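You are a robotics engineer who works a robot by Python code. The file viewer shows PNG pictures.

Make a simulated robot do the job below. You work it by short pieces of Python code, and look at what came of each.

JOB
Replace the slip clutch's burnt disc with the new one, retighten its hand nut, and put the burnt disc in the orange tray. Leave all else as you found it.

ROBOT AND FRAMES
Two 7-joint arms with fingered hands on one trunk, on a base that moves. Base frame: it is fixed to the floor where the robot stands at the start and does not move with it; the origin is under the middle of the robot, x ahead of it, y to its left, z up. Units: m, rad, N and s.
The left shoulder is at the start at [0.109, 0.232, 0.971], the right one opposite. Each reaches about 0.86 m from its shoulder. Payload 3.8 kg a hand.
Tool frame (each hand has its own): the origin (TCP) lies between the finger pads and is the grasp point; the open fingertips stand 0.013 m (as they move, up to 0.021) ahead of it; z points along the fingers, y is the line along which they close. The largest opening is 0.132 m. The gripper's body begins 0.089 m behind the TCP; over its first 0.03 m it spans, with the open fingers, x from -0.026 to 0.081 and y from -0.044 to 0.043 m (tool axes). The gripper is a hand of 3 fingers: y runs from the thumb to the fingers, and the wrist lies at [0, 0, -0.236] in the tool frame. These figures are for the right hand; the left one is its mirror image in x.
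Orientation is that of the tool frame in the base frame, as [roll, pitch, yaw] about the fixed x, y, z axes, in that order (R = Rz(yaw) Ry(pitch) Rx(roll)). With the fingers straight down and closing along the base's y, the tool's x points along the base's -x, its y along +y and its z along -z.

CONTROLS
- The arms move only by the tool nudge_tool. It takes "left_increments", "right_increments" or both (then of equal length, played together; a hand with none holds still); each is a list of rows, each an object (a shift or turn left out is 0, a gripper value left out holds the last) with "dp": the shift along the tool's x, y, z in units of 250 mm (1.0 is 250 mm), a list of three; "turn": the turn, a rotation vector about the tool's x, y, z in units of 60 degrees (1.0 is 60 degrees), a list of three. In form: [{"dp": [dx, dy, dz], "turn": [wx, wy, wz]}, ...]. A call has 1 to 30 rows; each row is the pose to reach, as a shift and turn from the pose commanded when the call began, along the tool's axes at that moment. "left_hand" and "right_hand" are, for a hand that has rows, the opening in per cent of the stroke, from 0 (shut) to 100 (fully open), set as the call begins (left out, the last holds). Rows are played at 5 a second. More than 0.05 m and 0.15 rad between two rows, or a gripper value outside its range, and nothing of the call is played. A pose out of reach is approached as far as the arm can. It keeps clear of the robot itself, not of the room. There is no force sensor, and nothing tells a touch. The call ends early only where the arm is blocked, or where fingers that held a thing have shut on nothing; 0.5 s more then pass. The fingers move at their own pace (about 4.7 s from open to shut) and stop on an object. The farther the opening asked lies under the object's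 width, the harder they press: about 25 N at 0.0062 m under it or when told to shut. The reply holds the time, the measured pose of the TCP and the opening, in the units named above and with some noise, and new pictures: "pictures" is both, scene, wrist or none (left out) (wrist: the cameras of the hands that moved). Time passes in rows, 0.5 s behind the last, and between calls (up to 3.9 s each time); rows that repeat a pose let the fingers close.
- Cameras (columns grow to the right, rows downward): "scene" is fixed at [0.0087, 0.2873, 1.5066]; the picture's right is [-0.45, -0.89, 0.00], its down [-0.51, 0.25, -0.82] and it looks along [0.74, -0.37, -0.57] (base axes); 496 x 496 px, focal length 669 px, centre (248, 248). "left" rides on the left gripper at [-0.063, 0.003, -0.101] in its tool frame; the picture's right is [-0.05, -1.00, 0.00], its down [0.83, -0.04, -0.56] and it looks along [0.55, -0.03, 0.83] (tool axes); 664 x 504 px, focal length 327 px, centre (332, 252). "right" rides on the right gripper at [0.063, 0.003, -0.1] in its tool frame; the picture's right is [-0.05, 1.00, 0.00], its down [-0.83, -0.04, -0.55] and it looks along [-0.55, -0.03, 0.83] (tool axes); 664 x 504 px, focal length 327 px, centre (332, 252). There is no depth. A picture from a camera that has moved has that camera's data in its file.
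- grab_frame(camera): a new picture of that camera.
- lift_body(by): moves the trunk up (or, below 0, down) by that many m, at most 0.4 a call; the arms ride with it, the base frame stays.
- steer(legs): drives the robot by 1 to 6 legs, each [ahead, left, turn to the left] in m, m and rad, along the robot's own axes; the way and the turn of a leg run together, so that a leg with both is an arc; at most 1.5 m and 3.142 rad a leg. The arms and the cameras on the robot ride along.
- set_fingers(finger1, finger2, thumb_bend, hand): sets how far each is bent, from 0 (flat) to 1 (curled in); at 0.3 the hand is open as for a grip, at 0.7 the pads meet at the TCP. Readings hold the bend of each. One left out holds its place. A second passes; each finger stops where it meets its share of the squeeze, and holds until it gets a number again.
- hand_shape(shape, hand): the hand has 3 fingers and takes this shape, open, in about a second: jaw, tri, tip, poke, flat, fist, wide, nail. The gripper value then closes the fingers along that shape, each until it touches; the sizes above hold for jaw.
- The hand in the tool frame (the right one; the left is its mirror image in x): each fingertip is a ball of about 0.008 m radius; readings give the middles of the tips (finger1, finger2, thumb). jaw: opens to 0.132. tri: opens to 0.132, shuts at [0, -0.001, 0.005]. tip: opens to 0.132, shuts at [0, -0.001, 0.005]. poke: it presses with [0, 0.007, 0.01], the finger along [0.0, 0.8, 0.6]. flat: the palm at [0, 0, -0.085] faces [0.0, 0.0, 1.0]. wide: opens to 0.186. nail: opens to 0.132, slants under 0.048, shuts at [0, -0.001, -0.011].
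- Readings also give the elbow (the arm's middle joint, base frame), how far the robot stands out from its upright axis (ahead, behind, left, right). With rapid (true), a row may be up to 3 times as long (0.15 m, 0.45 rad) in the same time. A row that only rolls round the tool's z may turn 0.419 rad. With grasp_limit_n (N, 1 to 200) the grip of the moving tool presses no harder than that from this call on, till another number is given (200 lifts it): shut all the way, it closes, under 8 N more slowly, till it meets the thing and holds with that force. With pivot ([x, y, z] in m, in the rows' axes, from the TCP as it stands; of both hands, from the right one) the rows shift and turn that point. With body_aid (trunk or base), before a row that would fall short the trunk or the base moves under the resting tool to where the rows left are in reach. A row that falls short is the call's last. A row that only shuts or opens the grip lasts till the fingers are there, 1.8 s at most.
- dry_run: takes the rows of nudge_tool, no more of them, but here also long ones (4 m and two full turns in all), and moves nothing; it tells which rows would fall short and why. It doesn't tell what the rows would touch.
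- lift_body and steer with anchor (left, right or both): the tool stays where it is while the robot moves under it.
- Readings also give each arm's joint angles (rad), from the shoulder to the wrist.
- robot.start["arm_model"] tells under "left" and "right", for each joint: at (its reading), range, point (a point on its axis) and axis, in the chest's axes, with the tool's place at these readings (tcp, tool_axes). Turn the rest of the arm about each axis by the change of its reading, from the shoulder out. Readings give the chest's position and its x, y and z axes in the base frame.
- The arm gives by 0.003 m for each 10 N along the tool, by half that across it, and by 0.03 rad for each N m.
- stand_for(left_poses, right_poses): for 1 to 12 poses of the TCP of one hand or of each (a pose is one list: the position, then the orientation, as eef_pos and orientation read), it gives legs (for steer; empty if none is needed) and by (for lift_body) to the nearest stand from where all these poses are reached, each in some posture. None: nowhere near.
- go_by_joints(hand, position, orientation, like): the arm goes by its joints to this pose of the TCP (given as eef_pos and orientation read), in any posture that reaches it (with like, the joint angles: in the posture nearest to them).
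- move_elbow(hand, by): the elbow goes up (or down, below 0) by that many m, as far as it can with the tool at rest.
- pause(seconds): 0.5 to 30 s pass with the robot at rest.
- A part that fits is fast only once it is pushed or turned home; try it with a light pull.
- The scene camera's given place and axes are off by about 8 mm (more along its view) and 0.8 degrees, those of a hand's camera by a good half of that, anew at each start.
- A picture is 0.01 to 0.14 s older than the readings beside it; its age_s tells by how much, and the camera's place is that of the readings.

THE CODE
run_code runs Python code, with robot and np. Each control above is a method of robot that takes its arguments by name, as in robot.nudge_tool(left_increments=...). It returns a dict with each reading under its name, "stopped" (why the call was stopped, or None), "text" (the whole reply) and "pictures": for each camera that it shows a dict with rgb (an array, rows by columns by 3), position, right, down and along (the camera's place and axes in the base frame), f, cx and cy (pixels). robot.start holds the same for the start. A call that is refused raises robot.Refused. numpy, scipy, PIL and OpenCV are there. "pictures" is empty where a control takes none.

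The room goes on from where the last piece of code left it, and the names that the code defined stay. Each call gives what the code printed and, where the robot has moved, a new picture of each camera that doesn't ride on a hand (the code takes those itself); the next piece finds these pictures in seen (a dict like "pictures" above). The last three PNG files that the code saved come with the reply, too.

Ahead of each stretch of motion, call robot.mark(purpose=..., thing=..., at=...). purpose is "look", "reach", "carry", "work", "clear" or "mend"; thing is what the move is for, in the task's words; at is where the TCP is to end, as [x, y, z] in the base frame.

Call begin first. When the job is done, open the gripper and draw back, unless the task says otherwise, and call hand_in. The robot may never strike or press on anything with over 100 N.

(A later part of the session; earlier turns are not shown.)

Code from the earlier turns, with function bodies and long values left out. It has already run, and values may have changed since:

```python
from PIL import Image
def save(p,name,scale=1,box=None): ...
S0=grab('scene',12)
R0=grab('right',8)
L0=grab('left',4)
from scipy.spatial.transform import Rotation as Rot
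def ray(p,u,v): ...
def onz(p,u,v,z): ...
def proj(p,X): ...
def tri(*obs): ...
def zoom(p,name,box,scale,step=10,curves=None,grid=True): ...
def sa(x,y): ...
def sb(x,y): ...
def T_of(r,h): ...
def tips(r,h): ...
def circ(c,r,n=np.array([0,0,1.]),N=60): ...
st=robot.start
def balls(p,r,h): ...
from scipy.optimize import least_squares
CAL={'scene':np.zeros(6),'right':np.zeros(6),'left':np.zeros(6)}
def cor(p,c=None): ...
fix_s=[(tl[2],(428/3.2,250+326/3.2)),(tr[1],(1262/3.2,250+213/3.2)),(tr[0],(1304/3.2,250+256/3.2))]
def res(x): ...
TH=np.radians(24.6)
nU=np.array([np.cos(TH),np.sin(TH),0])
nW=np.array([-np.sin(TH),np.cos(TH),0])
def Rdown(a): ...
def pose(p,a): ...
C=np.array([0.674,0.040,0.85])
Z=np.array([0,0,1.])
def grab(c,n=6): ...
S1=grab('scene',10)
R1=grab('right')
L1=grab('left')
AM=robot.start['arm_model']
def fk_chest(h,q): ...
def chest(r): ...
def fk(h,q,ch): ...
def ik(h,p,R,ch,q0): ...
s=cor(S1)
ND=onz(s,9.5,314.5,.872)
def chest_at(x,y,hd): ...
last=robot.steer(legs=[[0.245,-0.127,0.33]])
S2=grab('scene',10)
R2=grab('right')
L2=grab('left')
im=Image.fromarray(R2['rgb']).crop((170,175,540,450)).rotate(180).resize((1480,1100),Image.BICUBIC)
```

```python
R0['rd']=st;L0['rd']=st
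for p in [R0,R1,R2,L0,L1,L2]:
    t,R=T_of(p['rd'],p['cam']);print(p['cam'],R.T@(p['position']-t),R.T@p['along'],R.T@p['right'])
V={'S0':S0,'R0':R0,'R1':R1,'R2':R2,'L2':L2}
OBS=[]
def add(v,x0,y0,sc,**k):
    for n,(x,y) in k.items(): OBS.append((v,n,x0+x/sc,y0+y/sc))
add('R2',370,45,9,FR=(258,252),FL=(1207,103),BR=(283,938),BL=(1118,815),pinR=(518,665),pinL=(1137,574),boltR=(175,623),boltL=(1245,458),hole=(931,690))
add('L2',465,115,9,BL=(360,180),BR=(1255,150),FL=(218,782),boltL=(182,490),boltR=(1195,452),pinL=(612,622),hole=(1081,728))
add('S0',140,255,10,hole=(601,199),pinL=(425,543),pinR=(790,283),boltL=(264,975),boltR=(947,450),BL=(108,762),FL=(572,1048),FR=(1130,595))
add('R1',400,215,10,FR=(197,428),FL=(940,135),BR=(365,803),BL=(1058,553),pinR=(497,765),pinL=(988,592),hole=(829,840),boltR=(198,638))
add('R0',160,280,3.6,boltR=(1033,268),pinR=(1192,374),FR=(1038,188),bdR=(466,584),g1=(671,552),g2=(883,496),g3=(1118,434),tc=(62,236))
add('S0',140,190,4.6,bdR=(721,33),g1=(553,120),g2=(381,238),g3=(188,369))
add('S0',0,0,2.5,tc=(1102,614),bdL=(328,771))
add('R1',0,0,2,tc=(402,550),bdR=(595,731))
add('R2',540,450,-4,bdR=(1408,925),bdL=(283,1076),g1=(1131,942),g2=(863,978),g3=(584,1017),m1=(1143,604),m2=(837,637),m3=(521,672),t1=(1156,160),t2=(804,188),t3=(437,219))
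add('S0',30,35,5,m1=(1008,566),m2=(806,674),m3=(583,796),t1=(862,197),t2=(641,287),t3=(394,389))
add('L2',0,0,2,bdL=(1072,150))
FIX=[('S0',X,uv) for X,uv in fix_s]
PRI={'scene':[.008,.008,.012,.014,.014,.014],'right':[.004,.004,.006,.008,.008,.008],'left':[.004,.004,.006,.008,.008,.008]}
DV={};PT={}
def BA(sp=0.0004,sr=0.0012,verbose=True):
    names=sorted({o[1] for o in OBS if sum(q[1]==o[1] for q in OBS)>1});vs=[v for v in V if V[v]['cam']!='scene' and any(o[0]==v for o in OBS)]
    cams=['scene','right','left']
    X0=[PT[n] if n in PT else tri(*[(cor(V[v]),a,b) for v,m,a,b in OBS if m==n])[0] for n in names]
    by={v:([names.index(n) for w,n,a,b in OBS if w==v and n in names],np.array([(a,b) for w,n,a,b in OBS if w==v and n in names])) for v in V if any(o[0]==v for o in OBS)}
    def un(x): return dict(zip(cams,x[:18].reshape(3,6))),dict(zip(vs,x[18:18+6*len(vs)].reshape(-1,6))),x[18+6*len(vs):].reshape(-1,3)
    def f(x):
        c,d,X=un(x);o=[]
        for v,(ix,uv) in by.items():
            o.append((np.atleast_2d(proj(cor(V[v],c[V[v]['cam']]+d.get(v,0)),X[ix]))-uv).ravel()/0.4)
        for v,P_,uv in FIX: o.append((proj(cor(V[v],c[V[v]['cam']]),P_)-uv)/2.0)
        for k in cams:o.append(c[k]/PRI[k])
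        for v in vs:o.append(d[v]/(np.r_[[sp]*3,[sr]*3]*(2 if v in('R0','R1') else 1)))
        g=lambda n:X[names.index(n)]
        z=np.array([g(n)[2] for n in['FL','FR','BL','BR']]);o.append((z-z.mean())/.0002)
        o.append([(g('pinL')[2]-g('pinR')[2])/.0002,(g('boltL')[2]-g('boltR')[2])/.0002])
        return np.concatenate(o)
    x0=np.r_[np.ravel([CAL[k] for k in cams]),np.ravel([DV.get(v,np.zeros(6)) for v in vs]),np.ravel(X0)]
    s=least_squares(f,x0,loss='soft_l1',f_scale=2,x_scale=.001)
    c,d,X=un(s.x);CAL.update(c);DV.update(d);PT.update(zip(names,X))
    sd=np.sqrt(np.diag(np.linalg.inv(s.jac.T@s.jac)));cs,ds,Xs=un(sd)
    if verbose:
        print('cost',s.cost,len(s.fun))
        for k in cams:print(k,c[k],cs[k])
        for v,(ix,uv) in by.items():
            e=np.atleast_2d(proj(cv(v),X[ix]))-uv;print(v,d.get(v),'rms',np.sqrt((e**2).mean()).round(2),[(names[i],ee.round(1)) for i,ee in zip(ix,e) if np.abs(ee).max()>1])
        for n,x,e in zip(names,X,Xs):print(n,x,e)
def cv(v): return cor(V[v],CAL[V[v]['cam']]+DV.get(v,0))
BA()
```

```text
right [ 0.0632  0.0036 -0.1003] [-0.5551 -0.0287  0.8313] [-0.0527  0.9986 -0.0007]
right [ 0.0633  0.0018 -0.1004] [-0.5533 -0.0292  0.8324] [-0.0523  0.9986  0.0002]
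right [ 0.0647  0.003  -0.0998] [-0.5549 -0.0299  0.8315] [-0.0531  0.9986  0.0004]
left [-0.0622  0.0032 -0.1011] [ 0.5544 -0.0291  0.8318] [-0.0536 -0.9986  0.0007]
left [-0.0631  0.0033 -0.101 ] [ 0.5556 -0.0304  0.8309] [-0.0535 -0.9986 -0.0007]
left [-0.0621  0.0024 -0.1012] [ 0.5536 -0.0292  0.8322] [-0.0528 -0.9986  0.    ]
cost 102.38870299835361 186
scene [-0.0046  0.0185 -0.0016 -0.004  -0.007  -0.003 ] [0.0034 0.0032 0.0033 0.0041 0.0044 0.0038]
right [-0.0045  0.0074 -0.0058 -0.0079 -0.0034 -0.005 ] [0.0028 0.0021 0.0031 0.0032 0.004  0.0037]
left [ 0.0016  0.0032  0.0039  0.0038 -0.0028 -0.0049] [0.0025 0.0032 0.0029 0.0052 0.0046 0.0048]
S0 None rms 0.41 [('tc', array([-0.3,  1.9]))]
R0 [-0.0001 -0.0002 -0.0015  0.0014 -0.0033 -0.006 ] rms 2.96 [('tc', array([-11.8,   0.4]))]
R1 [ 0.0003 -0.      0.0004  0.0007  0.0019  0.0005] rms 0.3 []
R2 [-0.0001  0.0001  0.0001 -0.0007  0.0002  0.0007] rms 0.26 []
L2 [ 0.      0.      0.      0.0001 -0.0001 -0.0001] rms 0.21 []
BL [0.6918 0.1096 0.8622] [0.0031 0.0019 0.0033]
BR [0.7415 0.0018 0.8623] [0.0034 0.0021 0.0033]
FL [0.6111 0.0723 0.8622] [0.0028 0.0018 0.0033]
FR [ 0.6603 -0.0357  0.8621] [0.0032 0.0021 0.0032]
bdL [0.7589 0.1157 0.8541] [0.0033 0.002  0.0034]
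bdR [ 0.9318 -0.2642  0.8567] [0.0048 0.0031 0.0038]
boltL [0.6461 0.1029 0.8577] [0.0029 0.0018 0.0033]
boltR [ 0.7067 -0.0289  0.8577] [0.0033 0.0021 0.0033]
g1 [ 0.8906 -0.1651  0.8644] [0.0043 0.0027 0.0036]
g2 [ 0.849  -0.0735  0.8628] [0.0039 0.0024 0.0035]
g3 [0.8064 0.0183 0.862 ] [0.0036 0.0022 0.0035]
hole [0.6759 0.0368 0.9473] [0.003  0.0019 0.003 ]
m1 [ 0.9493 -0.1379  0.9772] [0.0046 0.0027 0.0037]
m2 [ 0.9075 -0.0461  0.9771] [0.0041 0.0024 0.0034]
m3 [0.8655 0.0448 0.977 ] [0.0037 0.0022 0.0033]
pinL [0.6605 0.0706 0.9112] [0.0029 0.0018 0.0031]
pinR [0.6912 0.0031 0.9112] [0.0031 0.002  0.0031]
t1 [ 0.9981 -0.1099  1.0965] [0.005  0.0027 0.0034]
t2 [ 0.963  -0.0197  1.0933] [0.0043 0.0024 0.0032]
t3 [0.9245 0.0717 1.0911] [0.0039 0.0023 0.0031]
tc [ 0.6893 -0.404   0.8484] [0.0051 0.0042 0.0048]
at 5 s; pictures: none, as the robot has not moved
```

```python
OBS[:]=[o for o in OBS if not(o[0]=='R0' and o[1]=='tc')]
BA(sp=.0002,sr=.0006)
h=PT['hole']
vv=np.array([onz(cv('L2'),465+x/9,115+y/9,h[2]-.0005) for x,y in [(985,632),(1140,562),(1265,620),(1245,735),(1095,868),(950,878),(893,760)]])-h
ang=np.arctan2(vv[:,1],vv[:,0]);print(np.hypot(vv[:,0],vv[:,1]),np.degrees(ang),'phase',np.degrees(np.angle(np.exp(7j*ang).mean())/7))
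d=PT['pinL']-PT['pinR'];print('pin heading',np.degrees(np.arctan2(d[1],d[0]))-90,np.linalg.norm(d))
d=PT['FL']+PT['BL']-PT['FR']-PT['BR'];print('plate heading',np.degrees(np.arctan2(d[1],d[0]))-90,np.linalg.norm(d)/2)
# mount of the hand cameras as given, averaged over readings
MT={'left':[],'right':[]}
def camM(p):
    U,_,Vt=np.linalg.svd(np.stack([p['right'],p['down'],p['along']],1));return U@Vt
def note_mount(p,r,h):
    t,R=T_of(r,h);MT[h].append((R.T@(p['position']-t),R.T@camM(p)))
for p in [R0,R1,R2,L0,L1,L2]: note_mount(p,p['rd'],p['cam'])
def mount(h): return np.mean([m[0] for m in MT[h]],0),Rot.from_matrix([m[1] for m in MT[h]]).mean().as_matrix()
def tcp_of(p,h=None):
    t,M=mount(h or p['cam']);R=camM(p)@M.T;return np.array(p['position'])-R@t,R
def now(h): return tcp_of(robot.grab_frame(camera=h)['pictures'][h],h)
def head(R,near=0):
    a=np.arctan2(R[1,1],R[0,1]);return a+2*np.pi*np.round((near-a)/(2*np.pi))
CMD={}
for hh in['left','right']:
    p,R=now(hh);CMD[hh]=dict(p=p,R=R,a=head(R,1.9));print(hh,p,CMD[hh]['a'],R[:,2])
def rows_of(h,poses):
    c=CMD[h];return [{'dp':list(map(float,c['R'].T@(p-c['p'])/.25)),'turn':list(map(float,rv/np.radians(60)))} for p,rv in [(p,rotv(c,a)) for p,a in poses]]
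def rotv(c,a):
    if np.abs(c['R']-Rdown(c['a'])).max()<1e-9: return np.array([0,0,-(a-c['a'])])
    return Rot.from_matrix(c['R'].T@Rdown(a)).as_rotvec()
def path(h,wps,v=0.035,w=0.135,blend=0.02,n=None):
    # wps: [(pos,heading)], corners rounded, eased at both ends
    c=CMD[h];Q=np.array([np.r_[c['p']/v,c['a']/w]]+[np.r_[np.array(p)/v,a/w] for p,a in wps])
    L=lambda d:np.maximum(np.linalg.norm(d[...,:3],axis=-1),np.abs(d[...,3]))
    pts=[Q[0]]
    for i in range(1,len(Q)-1):
        d0=Q[i]-Q[i-1];d1=Q[i+1]-Q[i];b0=min(blend/v,L(d0)/2);b1=min(blend/v,L(d1)/2)
        A=Q[i]-d0/L(d0)*b0;B=Q[i]+d1/L(d1)*b1
        for t in np.linspace(0,1,12): pts.append((1-t)**2*A+2*t*(1-t)*Q[i]+t*t*B)
    pts=np.array(pts+[Q[-1]]);s=np.r_[0,np.cumsum(L(np.diff(pts,axis=0)))]
    N=n or int(np.ceil(s[-1]+1.5));ta=min(1.5,N/2);t=np.arange(1,N+1.)
    f=np.where(t<ta,t*t/2/ta,np.where(t>N-ta,N-ta-(N-t)**2/2/ta,t-ta/2))/(N-ta)
    q=np.stack([np.interp(f*s[-1],s,pts[:,k]) for k in range(4)],1)
    return [(x[:3]*v,x[3]*w) for x in q]
def play(right=None,left=None,rw=None,lw=None,quiet=False,**k):
    global last
    kw=dict(k);n=max(len(right or[]),len(left or[]));hs={}
    for h,ps,wd in[('right',right,rw),('left',left,lw)]:
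        if ps:
            ps=ps+[ps[-1]]*(n-len(ps));hs[h]=ps;kw[h+'_increments']=rows_of(h,ps)
            if wd is not None: kw[h+'_hand']=float(wd/0.132*100)
    last=robot.nudge_tool(pictures='wrist',**kw)
    for h,ps in hs.items():
        CMD[h]=dict(p=np.array(ps[-1][0]),a=ps[-1][1],R=Rdown(ps[-1][1]))
        note_mount(last['pictures'][h],last,h)
        if not quiet: status(h)
    if last['stopped']: print('STOPPED',last['stopped'],last['text']);raise RuntimeError('stopped')
    return last
def status(h):
    p,R=now(h);c=CMD[h]
    print(f"{h} t={last['clock']} p={p} err(mm)={((p-c['p'])*1e3).round(1)} a={head(R,c['a']):.4f} da={head(R,c['a'])-c['a']:.4f} tilt={R[:2,2]} w={last[h+'_width']} q={np.round(last[h+'_joint angles'],2)}\n   tips={last[h+'_fingertips']}")
def go(h,wps,wd=None,v=0.035,w=0.135,blend=0.02,n=None,**k):
    return play(**{h:path(h,wps,v,w,blend,n),h[0]+'w':wd},**k)
ps=path('right',[([.682,0.0,1.08],TH),([.675,.038,.99],-.9),([.675,.038,.94],-.9)],v=.06,w=.2)
print(len(ps));print(robot.dry_run(right_increments=rows_of('right',ps))['text'])
for a in[-1.2,-.9,-.6]:print(a,ik('right',np.array([.675,.038,.945]),Rdown(a),chest(last),np.array(last['right_joint angles'][:6]+[2.5])))
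```

```text
cost 30.0058510879359 184
scene [-0.0082  0.0122 -0.0023 -0.013  -0.0032 -0.0078] [0.0031 0.0031 0.0028 0.0039 0.004  0.0035]
right [-0.0022  0.0047 -0.005  -0.0053 -0.0004 -0.0025] [0.0024 0.0019 0.003  0.0026 0.0034 0.003 ]
left [ 0.0005  0.0043  0.0065 -0.0007 -0.0047 -0.0051] [0.0022 0.0031 0.0027 0.0049 0.0045 0.0044]
S0 None rms 0.26 []
R0 [ 0.     -0.0001 -0.      0.0001 -0.0004 -0.0003] rms 0.25 []
R1 [ 0.      0.0001  0.     -0.      0.0003 -0.0002] rms 0.27 []
R2 [-0.      0.     -0.     -0.      0.      0.0001] rms 0.26 []
L2 [ 0.  0.  0. -0. -0. -0.] rms 0.18 []
BL [0.6871 0.1108 0.8631] [0.0025 0.0016 0.003 ]
BR [0.7364 0.0036 0.8632] [0.0028 0.0018 0.003 ]
FL [0.6069 0.0737 0.8631] [0.0024 0.0017 0.003 ]
FR [ 0.6557 -0.0336  0.863 ] [0.0027 0.0018 0.003 ]
bdL [0.7538 0.1169 0.8545] [0.0027 0.0017 0.0032]
bdR [ 0.9264 -0.261   0.8546] [0.004  0.0026 0.0035]
boltL [0.6416 0.1042 0.8586] [0.0024 0.0016 0.003 ]
boltR [ 0.7018 -0.0268  0.8585] [0.0028 0.0019 0.003 ]
g1 [ 0.8848 -0.1623  0.8631] [0.0036 0.0023 0.0033]
g2 [ 0.8432 -0.0712  0.8625] [0.0033 0.0021 0.0032]
g3 [0.8009 0.02   0.8624] [0.0029 0.0019 0.0032]
hole [0.6717 0.0384 0.9476] [0.0025 0.0017 0.0028]
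m1 [ 0.9438 -0.1354  0.9755] [0.0038 0.0022 0.0035]
m2 [ 0.9024 -0.044   0.9755] [0.0033 0.002  0.0032]
m3 [0.8607 0.0465 0.9757] [0.003  0.0019 0.0031]
pinL [0.6562 0.072  0.9117] [0.0025 0.0016 0.0029]
pinR [0.6867 0.0047 0.9117] [0.0027 0.0017 0.0029]
t1 [ 0.9945 -0.1078  1.0931] [0.0042 0.0022 0.0033]
t2 [ 0.9592 -0.0177  1.0903] [0.0035 0.002  0.0031]
t3 [0.9206 0.0736 1.0886] [0.0031 0.0019 0.003 ]
tc [ 0.6772 -0.395   0.8592] [0.005  0.0038 0.0045]
[0.02   0.0206 0.0209 0.0204 0.0213 0.0214 0.0208] [  75.5481   26.9228  -27.6293  -70.6652 -129.2781 -176.9808  124.4879] phase -25.42408471561792
pin heading 24.35828597570304 0.07382731856201738
plate heading 24.560258623290892 0.11795730228621626
left [0.6524 0.3235 1.1761] 1.9049152583711213 [-0.001  -0.0029 -1.    ]
right [ 0.6987 -0.099   1.1866] 1.9070128930315702 [-0.0011  0.0018 -1.    ]
17
every row is in reach
right fingertips at the last pose, as now bent (base frame): [[0.73, -0.013, 0.936], [0.711, -0.028, 0.936], [0.628, 0.096, 0.937]]
-1.2 (array([ 1.9925,  0.785 , -1.285 ,  1.8464,  1.7247, -1.5775,  3.037 ]), np.float64(2.7191418772553713e-07))
-0.9 (array([ 1.9925,  0.7851, -1.285 ,  1.8465,  1.7247, -1.5775,  2.737 ]), np.float64(2.7192769917099027e-07))
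-0.6 (array([ 1.9925,  0.7851, -1.285 ,  1.8465,  1.7247, -1.5775,  2.437 ]), np.float64(2.7193526586704454e-07))
at 5 s; pictures: scene
```

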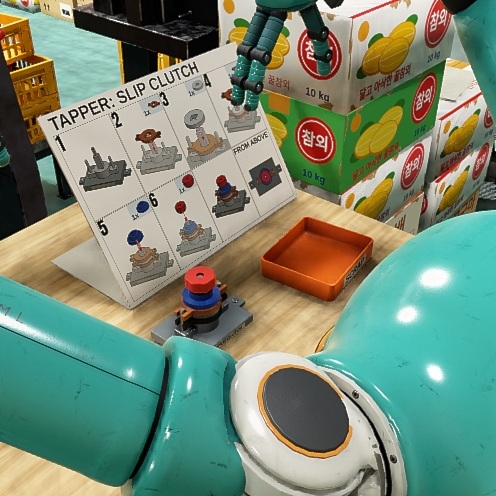

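```python
robot.mark(purpose='reach',thing='hand nut',at=[0.672,0.0385,0.948])
go('right',[([.683,-.012,1.085],0.7)],wd=0.072)
V['R3']=grab('right');V['S3']=grab('scene')
go('right',[([.672,.0385,.99],-.443)])
V['R4']=grab('right');V['S4']=grab('scene');V['L4']=grab('left')
save(V['R3'],'a.png',2);save(V['R4'],'b.png',2);save(V['L4'],'c.png',2)
```

```text
right t=7.3 p=[ 0.6832 -0.0145  1.0867] err(mm)=[ 0.2 -2.5  1.7] a=0.7010 da=0.0010 tilt=[ 0.0017 -0.0071] w=0.0716 q=[ 2.44  1.   -1.49  1.81  2.12 -1.6   0.95]
   tips=[[0.012, 0.0442, 0.0053], [-0.0119, 0.0443, 0.0055], [-0.0001, -0.0451, 0.0041]]
right t=9.8 p=[0.6727 0.0366 0.9903] err(mm)=[ 0.7 -1.9  0.3] a=-0.4435 da=-0.0005 tilt=[ 0.0038 -0.0057] w=0.0716 q=[ 2.44  0.82 -1.73  1.82  2.07 -1.29  2.14]
   tips=[[0.012, 0.0442, 0.0053], [-0.0119, 0.0443, 0.0055], [-0.0001, -0.0451, 0.0041]]
at 10 s; pictures: scene, a.png, b.png, c.png
```

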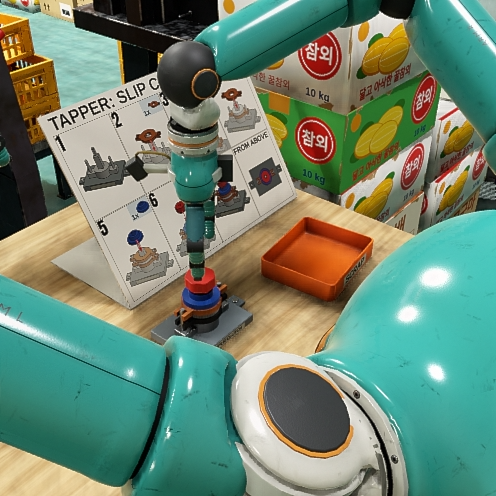

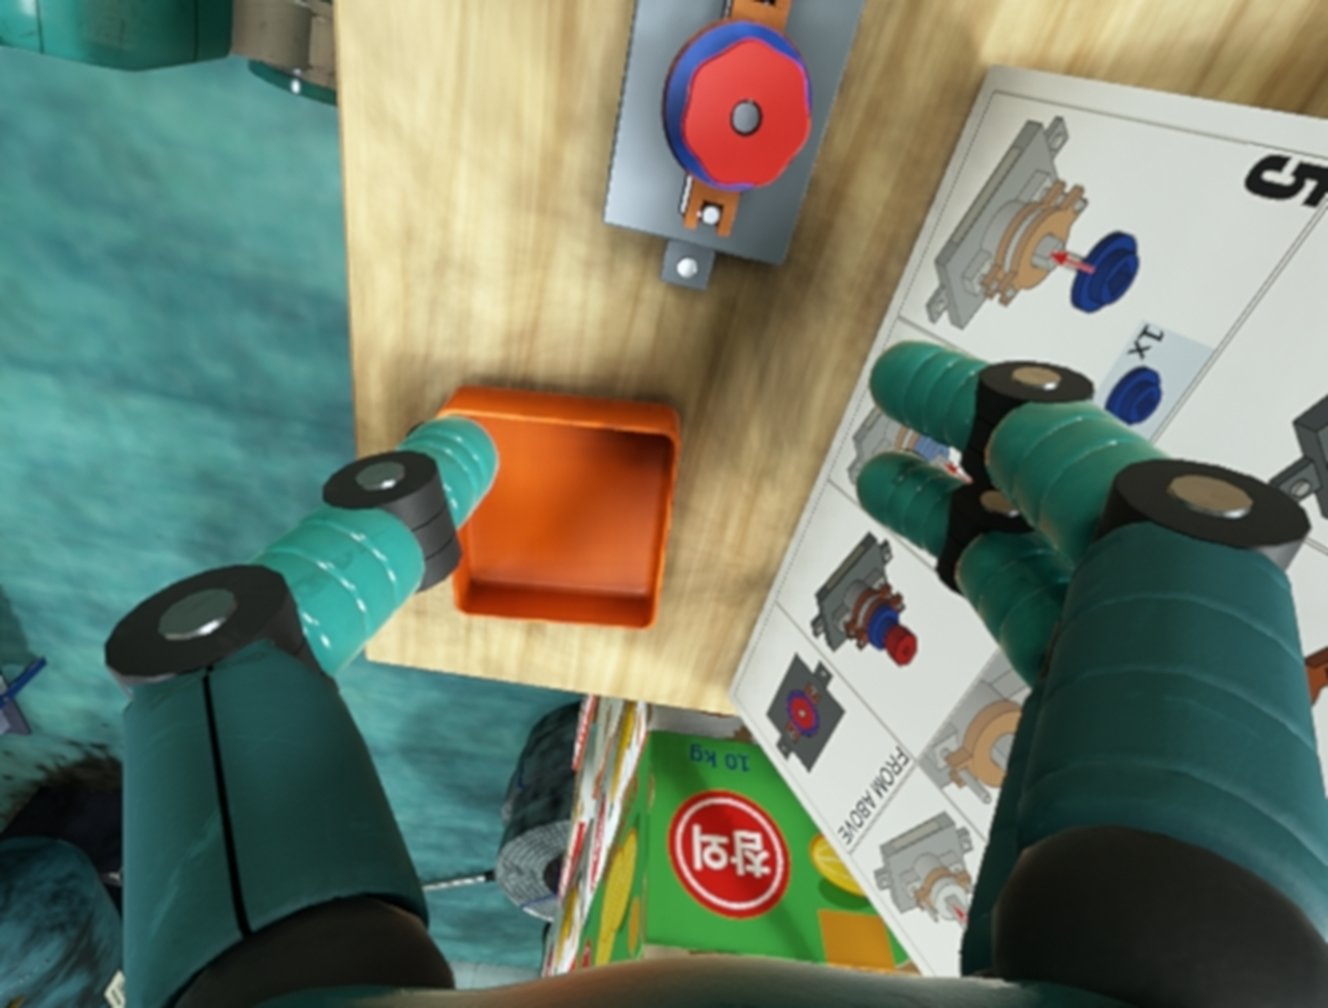

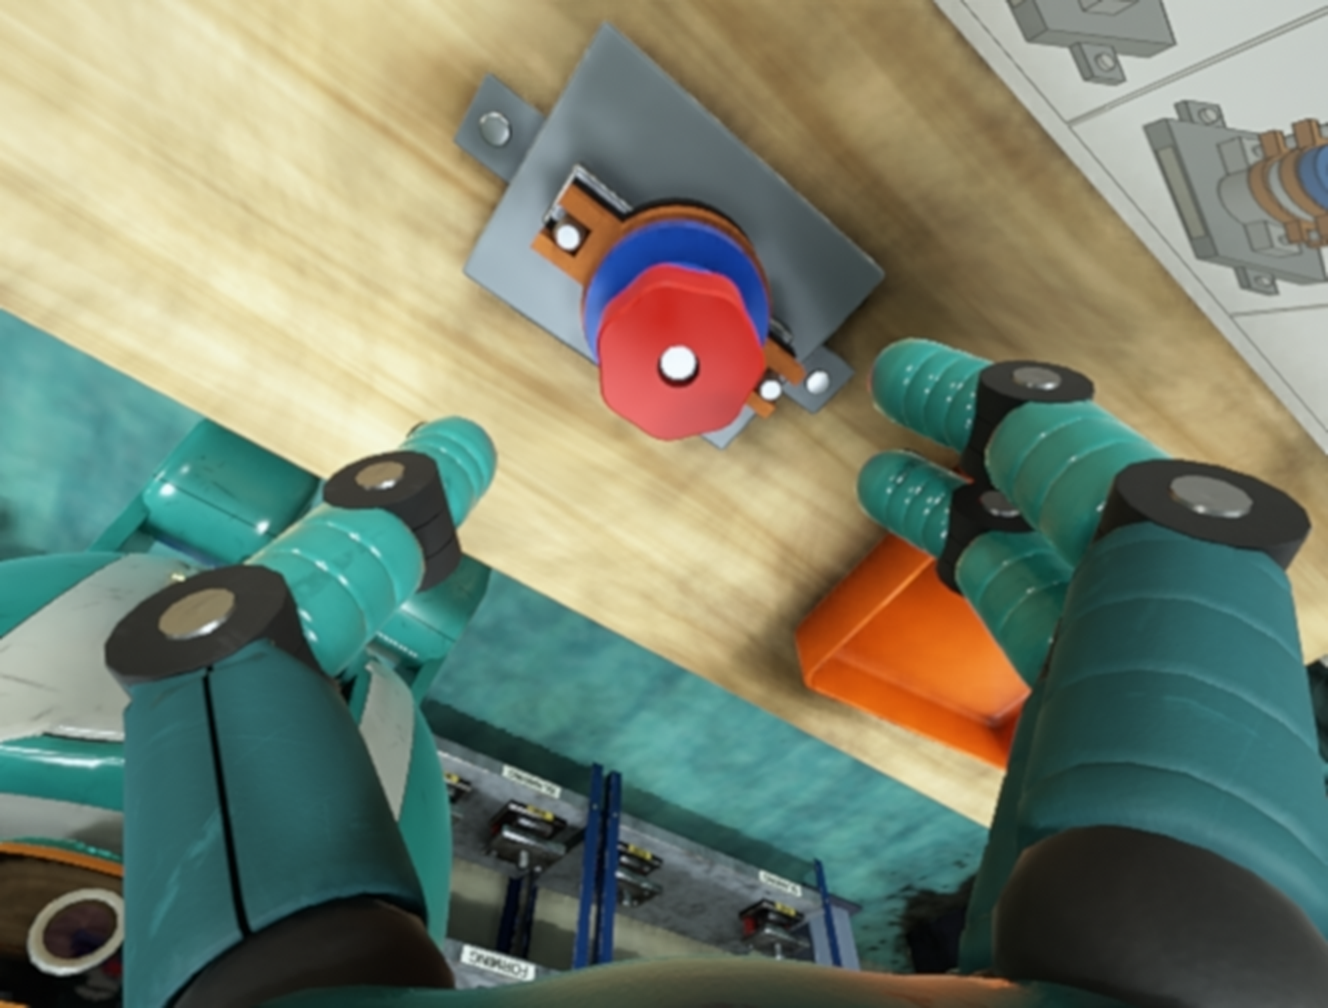

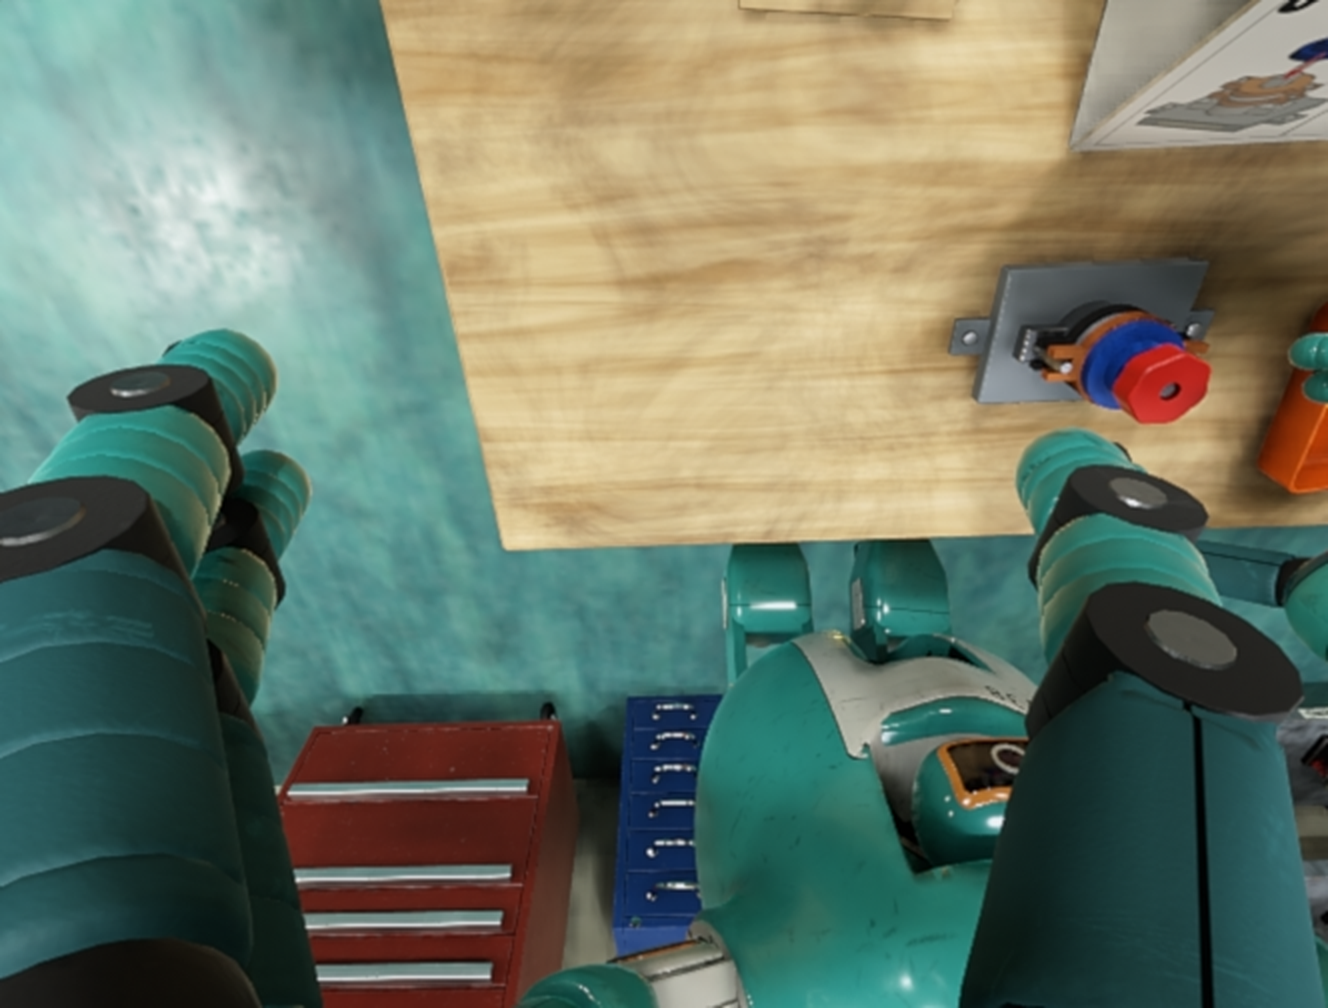

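```python
zoom(V['R3'],'a.png',(290,0,510,170),6,10,grid=False)
zoom(V['R4'],'b.png',(220,5,450,230),6,10,grid=False)
zoom(V['S4'],'c.png',(150,200,260,350),8,10,grid=False,curves=None)
print(now('right'),last['right_eef_pos'],last['right_orientation'],tcp_of(last['pictures']['right'],'right'))
```

```text
(array([0.6727, 0.0366, 0.9903]), array([[ 0.4292,  0.9032,  0.0038],
       [ 0.9032, -0.4291, -0.0057],
       [-0.0035,  0.0058, -1.    ]])) [0.6724, 0.0383, 0.991] [3.135, 0.003, 1.129] (array([0.6727, 0.0366, 0.9903]), array([[ 0.4292,  0.9032,  0.0038],
       [ 0.9032, -0.4291, -0.0057],
       [-0.0035,  0.0058, -1.    ]]))
at 10 s; pictures: a.png, b.png, c.png
```

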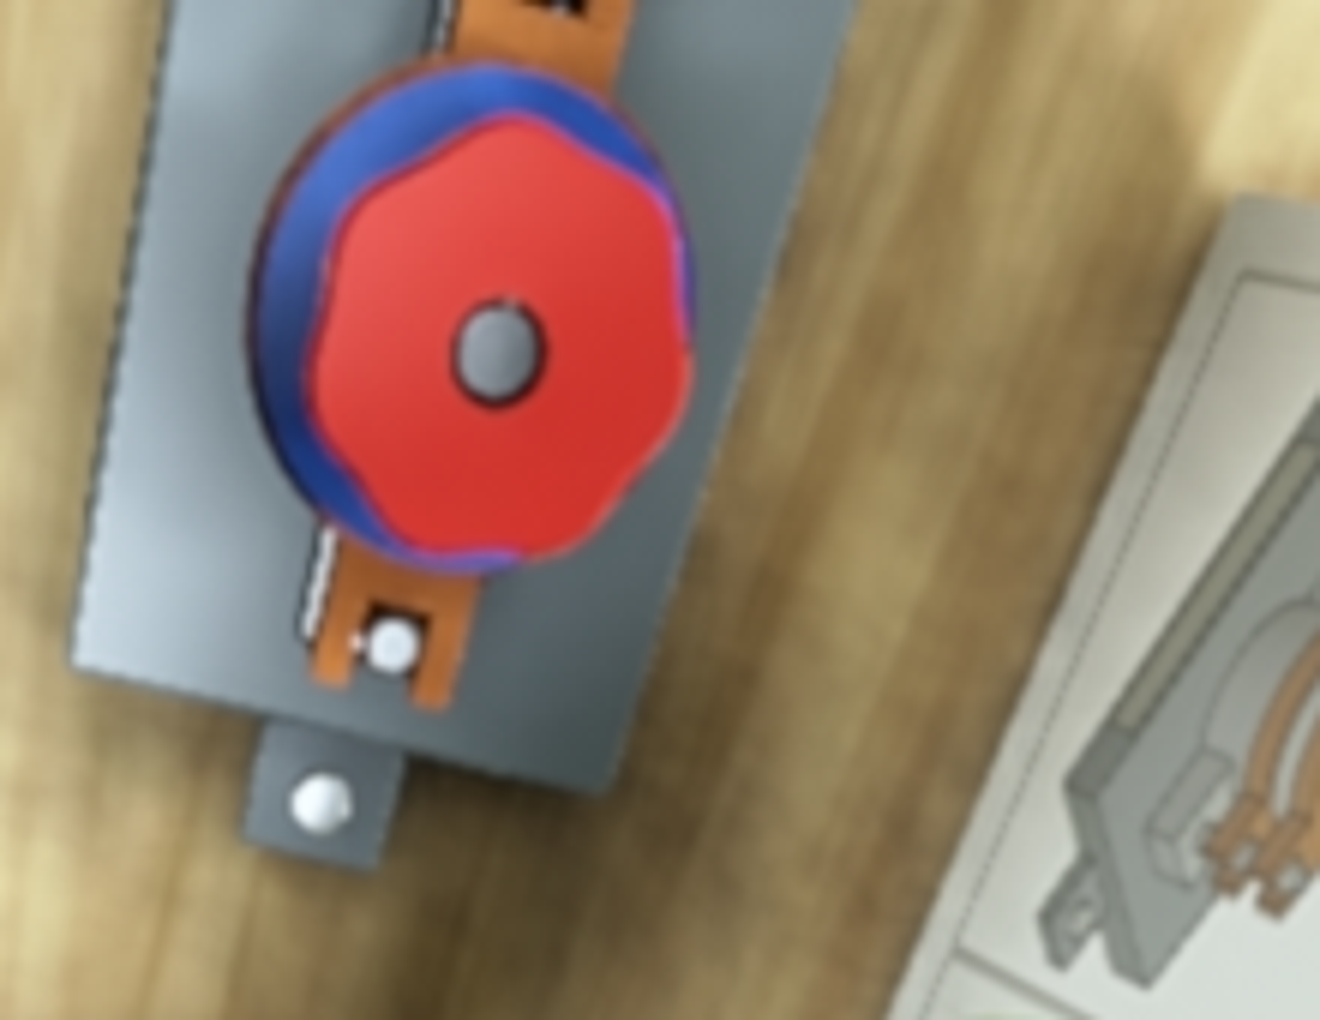

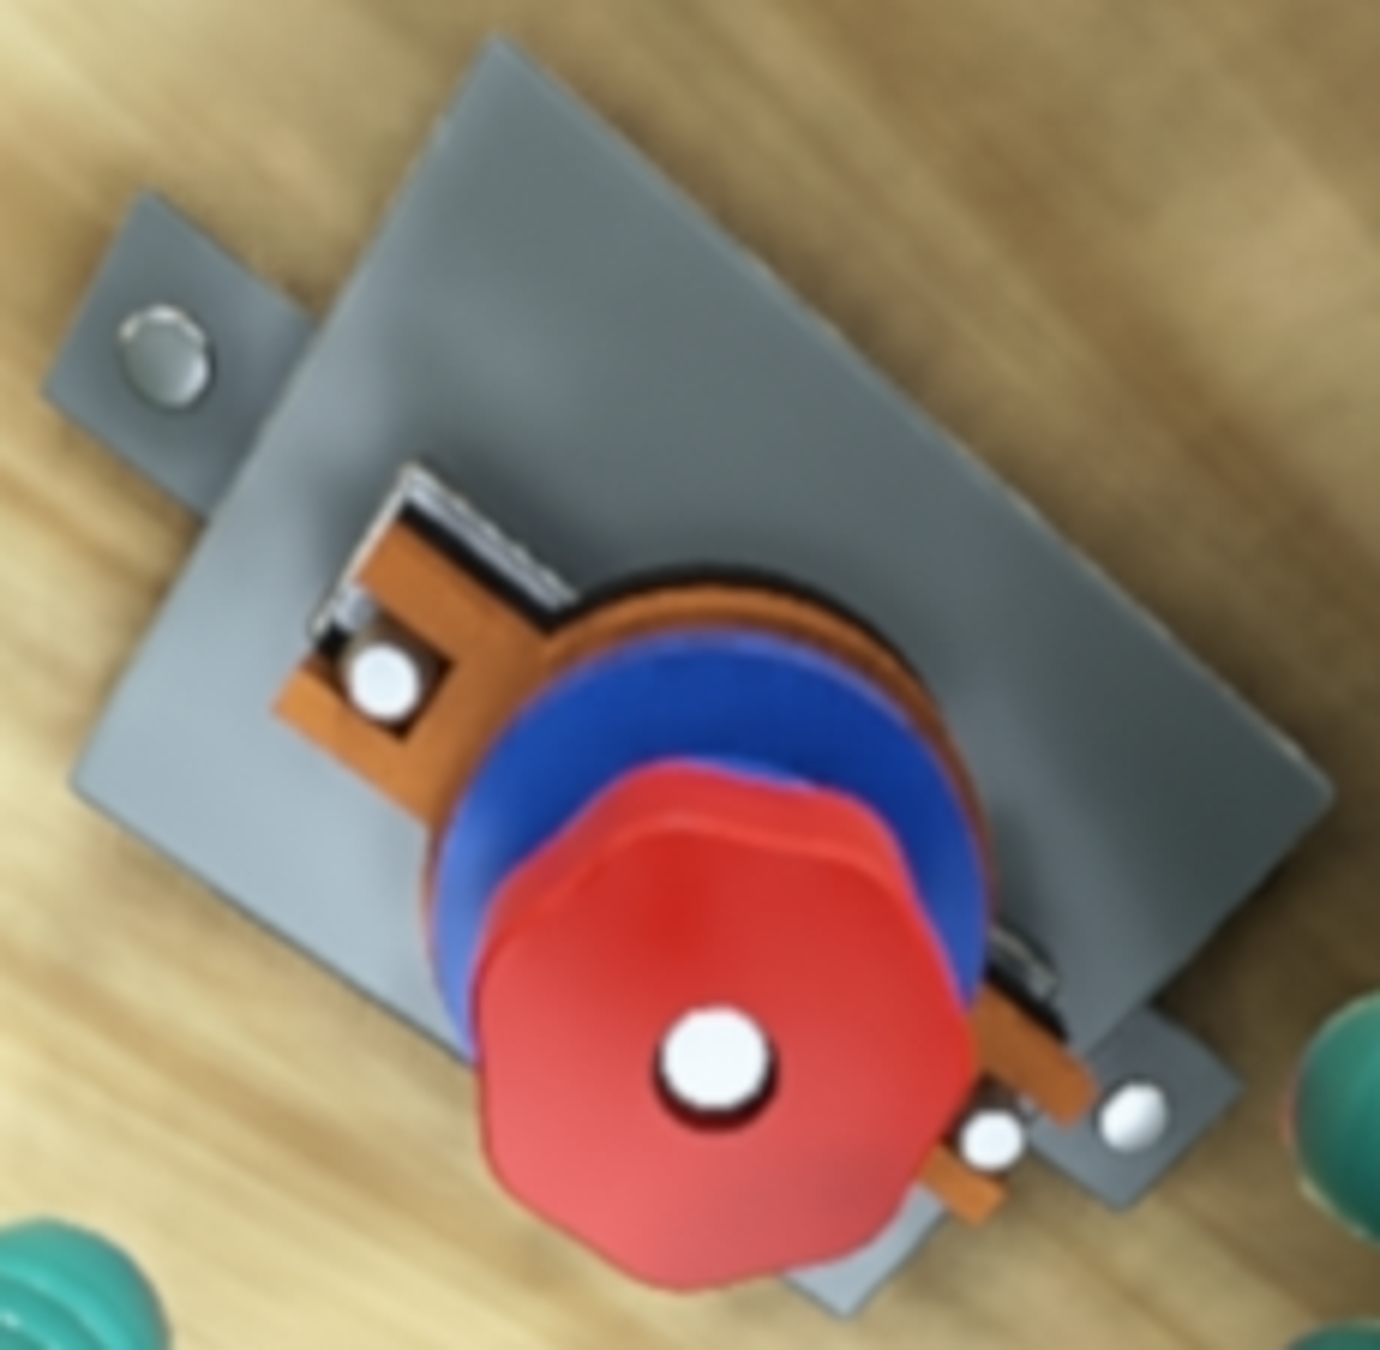

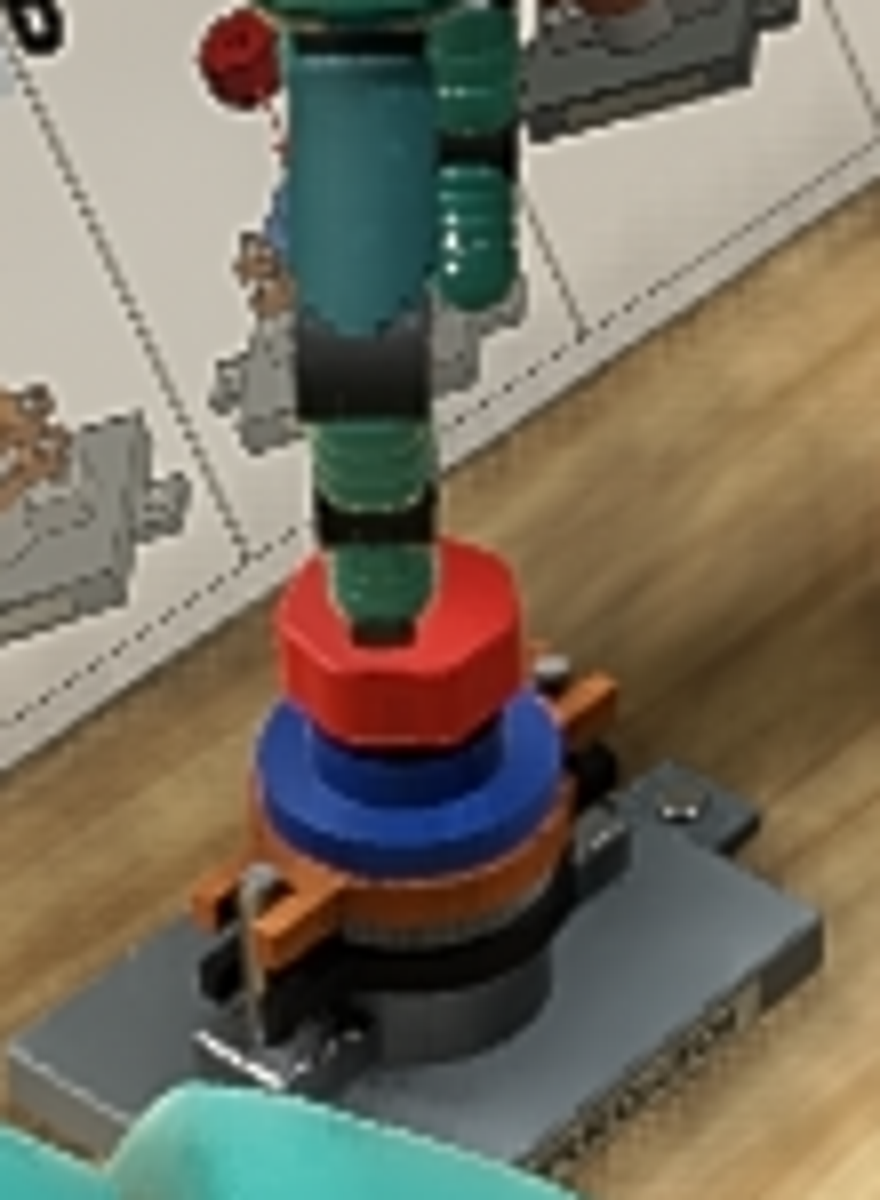

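```python
add('R3',290,0,6,hole=(499,354),pinR=(393,645),boltR=(322,803),FR=(72,666),BR=(606,797),bdL=(1237,197),g3=(957,948))
add('R3',0,0,2,tc=(366,659),bdR=(730,694),g1=(777,602),g2=(829,479))
add('R4',220,5,6,hole=(716,1070),pinL=(383,682),pinR=(992,1139),boltL=(166,360),boltR=(1133,1116),FL=(72,785),BL=(495,45),BR=(1336,797),FR=(846,1318))
add('R4',0,0,2,g3=(1069,124),g2=(1232,314))
BA(sp=.0002,sr=.0006)
C=(PT['pinL']+PT['pinR'])/2;print(C,PT['hole'],(PT['FL']+PT['FR']+PT['BL']+PT['BR'])/4)
zp=PT['FL'][2]
def cz(z,r): return circ([C[0],C[1],z],r)
zn=PT['hole'][2]
model=[cz(zp,.021),cz(zp+.020,.0275),cz(zp+.028,.0275),cz(zp+.036,.0275),cz(zp+.044,.0275),cz(zp+.051,.026),cz(zp+.051,.016),cz(zn,.02),cz(zn-.016,.02)]
zoom(cv('S0'),'a.png',(160,255,245,345),13,10,grid=False,curves=model)
zoom(cv('R0'),'b.png',(440,300,540,400),10,10,grid=False,curves=model)
```

```text
cost 55.98786980090283 240
scene [-0.0082  0.0143 -0.001  -0.0101 -0.0017 -0.0069] [0.0023 0.0023 0.0021 0.0026 0.0023 0.0025]
right [-0.0015  0.0057 -0.0057 -0.0033 -0.0076 -0.0021] [0.0005 0.0011 0.0017 0.0015 0.0016 0.0017]
left [ 0.0019  0.0032  0.0064 -0.0003 -0.0042 -0.0015] [0.0018 0.0022 0.0024 0.0041 0.0039 0.0034]
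S0 None rms 0.22 []
R0 [-0.     -0.0001 -0.     -0.0001 -0.0004 -0.0002] rms 0.25 []
R1 [ 0.0002  0.0002 -0.0003 -0.0009  0.0009 -0.0005] rms 0.5 [('tc', array([-0.2,  1.8]))]
R2 [-0.0002  0.      0.0001 -0.0002 -0.0004 -0.0003] rms 0.38 [('bdR', array([1.1, 0.8])), ('bdL', array([1. , 0.9]))]
L2 [ 0.  0.  0. -0. -0. -0.] rms 0.23 []
R3 [ 0.0002 -0.0003  0.      0.0012  0.0001  0.0006] rms 0.25 []
R4 [-0.      0.0002 -0.     -0.0004  0.0001 -0.0001] rms 0.22 []
BL [0.6882 0.1084 0.8624] [0.0004 0.0004 0.0019]
BR [0.7375 0.0005 0.8626] [0.0004 0.0004 0.0019]
FL [0.6081 0.0721 0.8625] [0.0004 0.0004 0.0019]
FR [ 0.6567 -0.0357  0.8624] [0.0003 0.0003 0.0019]
bdL [0.7551 0.1151 0.8545] [0.0006 0.0005 0.0021]
bdR [ 0.9292 -0.2652  0.8536] [0.0013 0.0009 0.0022]
boltL [0.6429 0.1022 0.858 ] [0.0005 0.0004 0.0019]
boltR [ 0.7025 -0.029   0.858 ] [0.0003 0.0004 0.0019]
g1 [ 0.8865 -0.1656  0.8625] [0.0009 0.0007 0.0022]
g2 [ 0.8447 -0.074   0.8616] [0.0005 0.0005 0.002 ]
g3 [0.8027 0.0175 0.8615] [0.0005 0.0004 0.002 ]
hole [0.6727 0.0364 0.9472] [0.0003 0.0003 0.0018]
m1 [ 0.9455 -0.1382  0.9753] [0.0018 0.0008 0.0027]
m2 [ 0.9037 -0.0464  0.9755] [0.0013 0.0006 0.0024]
m3 [0.8619 0.0443 0.9755] [0.001  0.0007 0.0022]
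pinL [0.6574 0.0702 0.9112] [0.0004 0.0004 0.0018]
pinR [0.6878 0.0028 0.9112] [0.0003 0.0003 0.0018]
t1 [ 0.9952 -0.11    1.0939] [0.0025 0.0007 0.0025]
t2 [ 0.9598 -0.0198  1.0909] [0.0016 0.0007 0.0023]
t3 [0.9214 0.0714 1.0887] [0.0012 0.0008 0.0022]
tc [ 0.6865 -0.4051  0.8513] [0.001  0.0011 0.0022]
[0.6726 0.0365 0.9112] [0.6727 0.0364 0.9472] [0.6726 0.0363 0.8625]
at 10 s; pictures: a.png, b.png
```

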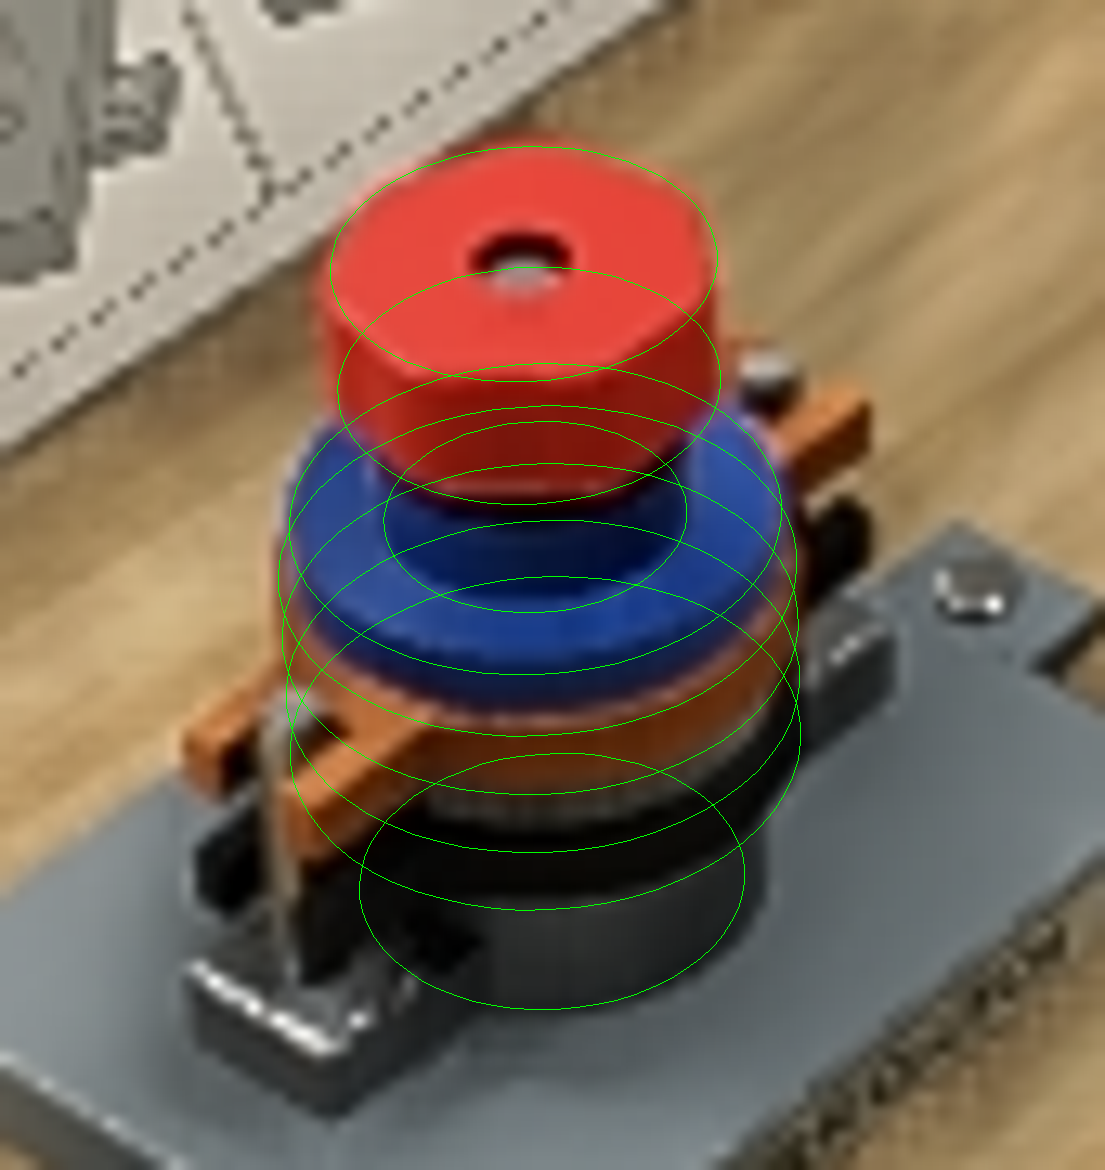

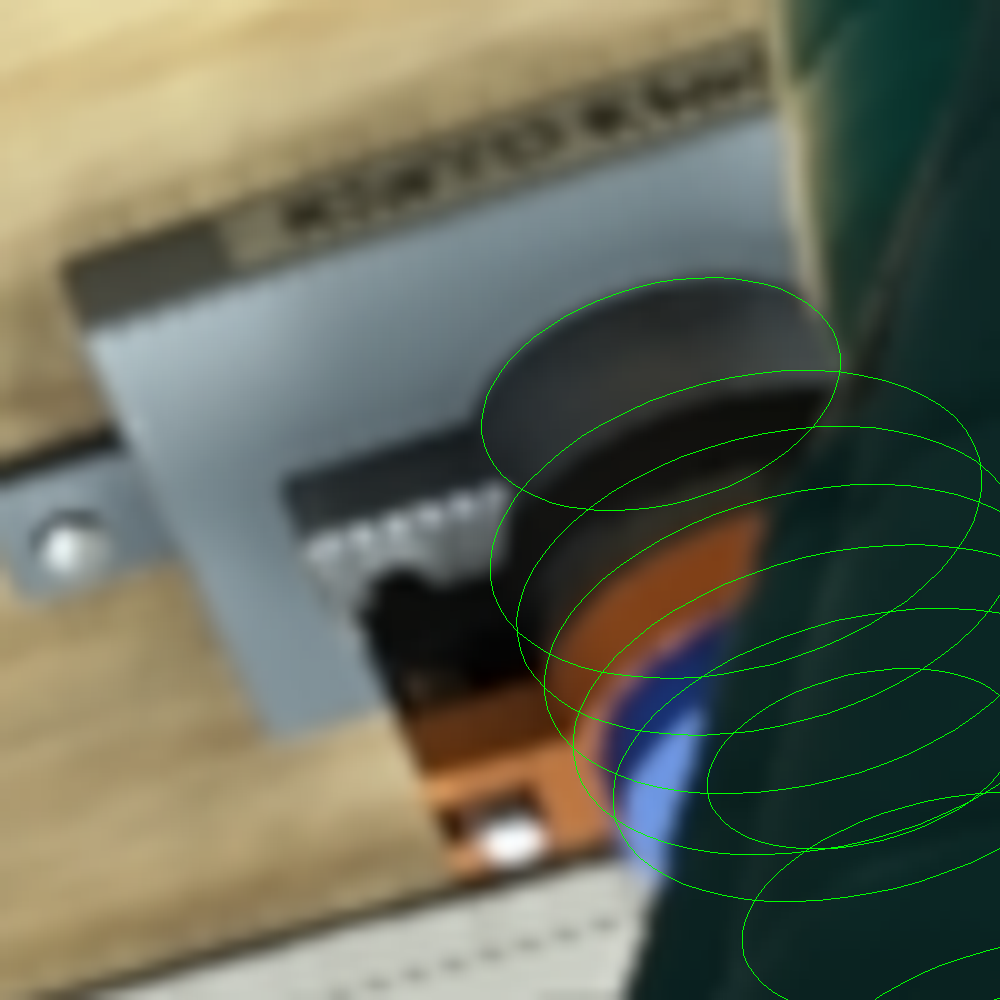

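```python
def sync(h):
    p,R=now(h);CMD[h]=dict(p=p,R=R,a=head(R,CMD[h]['a']))
def at(z,c=None):
    c=C if c is None else c;return np.array([c[0],c[1],z])
def grip(h,wd,n=1,**k):
    return play(**{h:[(CMD[h]['p'],CMD[h]['a'])]*n,h[0]+'w':wd},**k)
C=np.array([.6726,.0364,0])
sync('right')
robot.mark(purpose='reach',thing='hand nut',at=list(at(.9445)))
go('right',[(at(.9445),-.443)],wd=0.056,v=.02)
V['R5']=grab('right')
grip('right',0.0,grasp_limit_n=25)
V['R6']=grab('right');V['S6']=grab('scene');V['L6']=grab('left')
zoom(cv('R6'),'a.png',(200,100,500,330),4.5,10,grid=False,curves=balls(cv('R6'),last,'right'))
zoom(cv('R4'),'b.png',(180,150,520,300),4,10,grid=False,curves=balls(cv('R4'),V['R4']['rd'],'right'))
zoom(cv('L6'),'c.png',(465,115,664,260),7,10,grid=False,curves=balls(cv('L6'),last,'right'))
```

```text
right t=11.0 p=[0.6706 0.0387 0.9464] err(mm)=[-2.   2.3  1.9] a=-0.4426 da=0.0004 tilt=[-0.0012  0.0096] w=0.0548 q=[ 2.39  0.8  -1.79  1.86  2.   -1.19  2.18]
   tips=[[0.0117, 0.0357, 0.0047], [-0.0123, 0.0361, 0.0049], [0.0003, -0.0367, 0.0046]]
right t=12.5 p=[0.6704 0.0386 0.9458] err(mm)=[-2.2  2.2  1.3] a=-0.4414 da=0.0016 tilt=[-0.0003  0.0088] w=0.033 q=[ 2.39  0.8  -1.79  1.86  2.   -1.18  2.18]
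   tips=[[0.0127, 0.0255, 0.0052], [-0.0118, 0.0252, 0.0046], [0.0002, -0.023, 0.0043]]
at 13 s; pictures: scene, a.png, b.png, c.png
```

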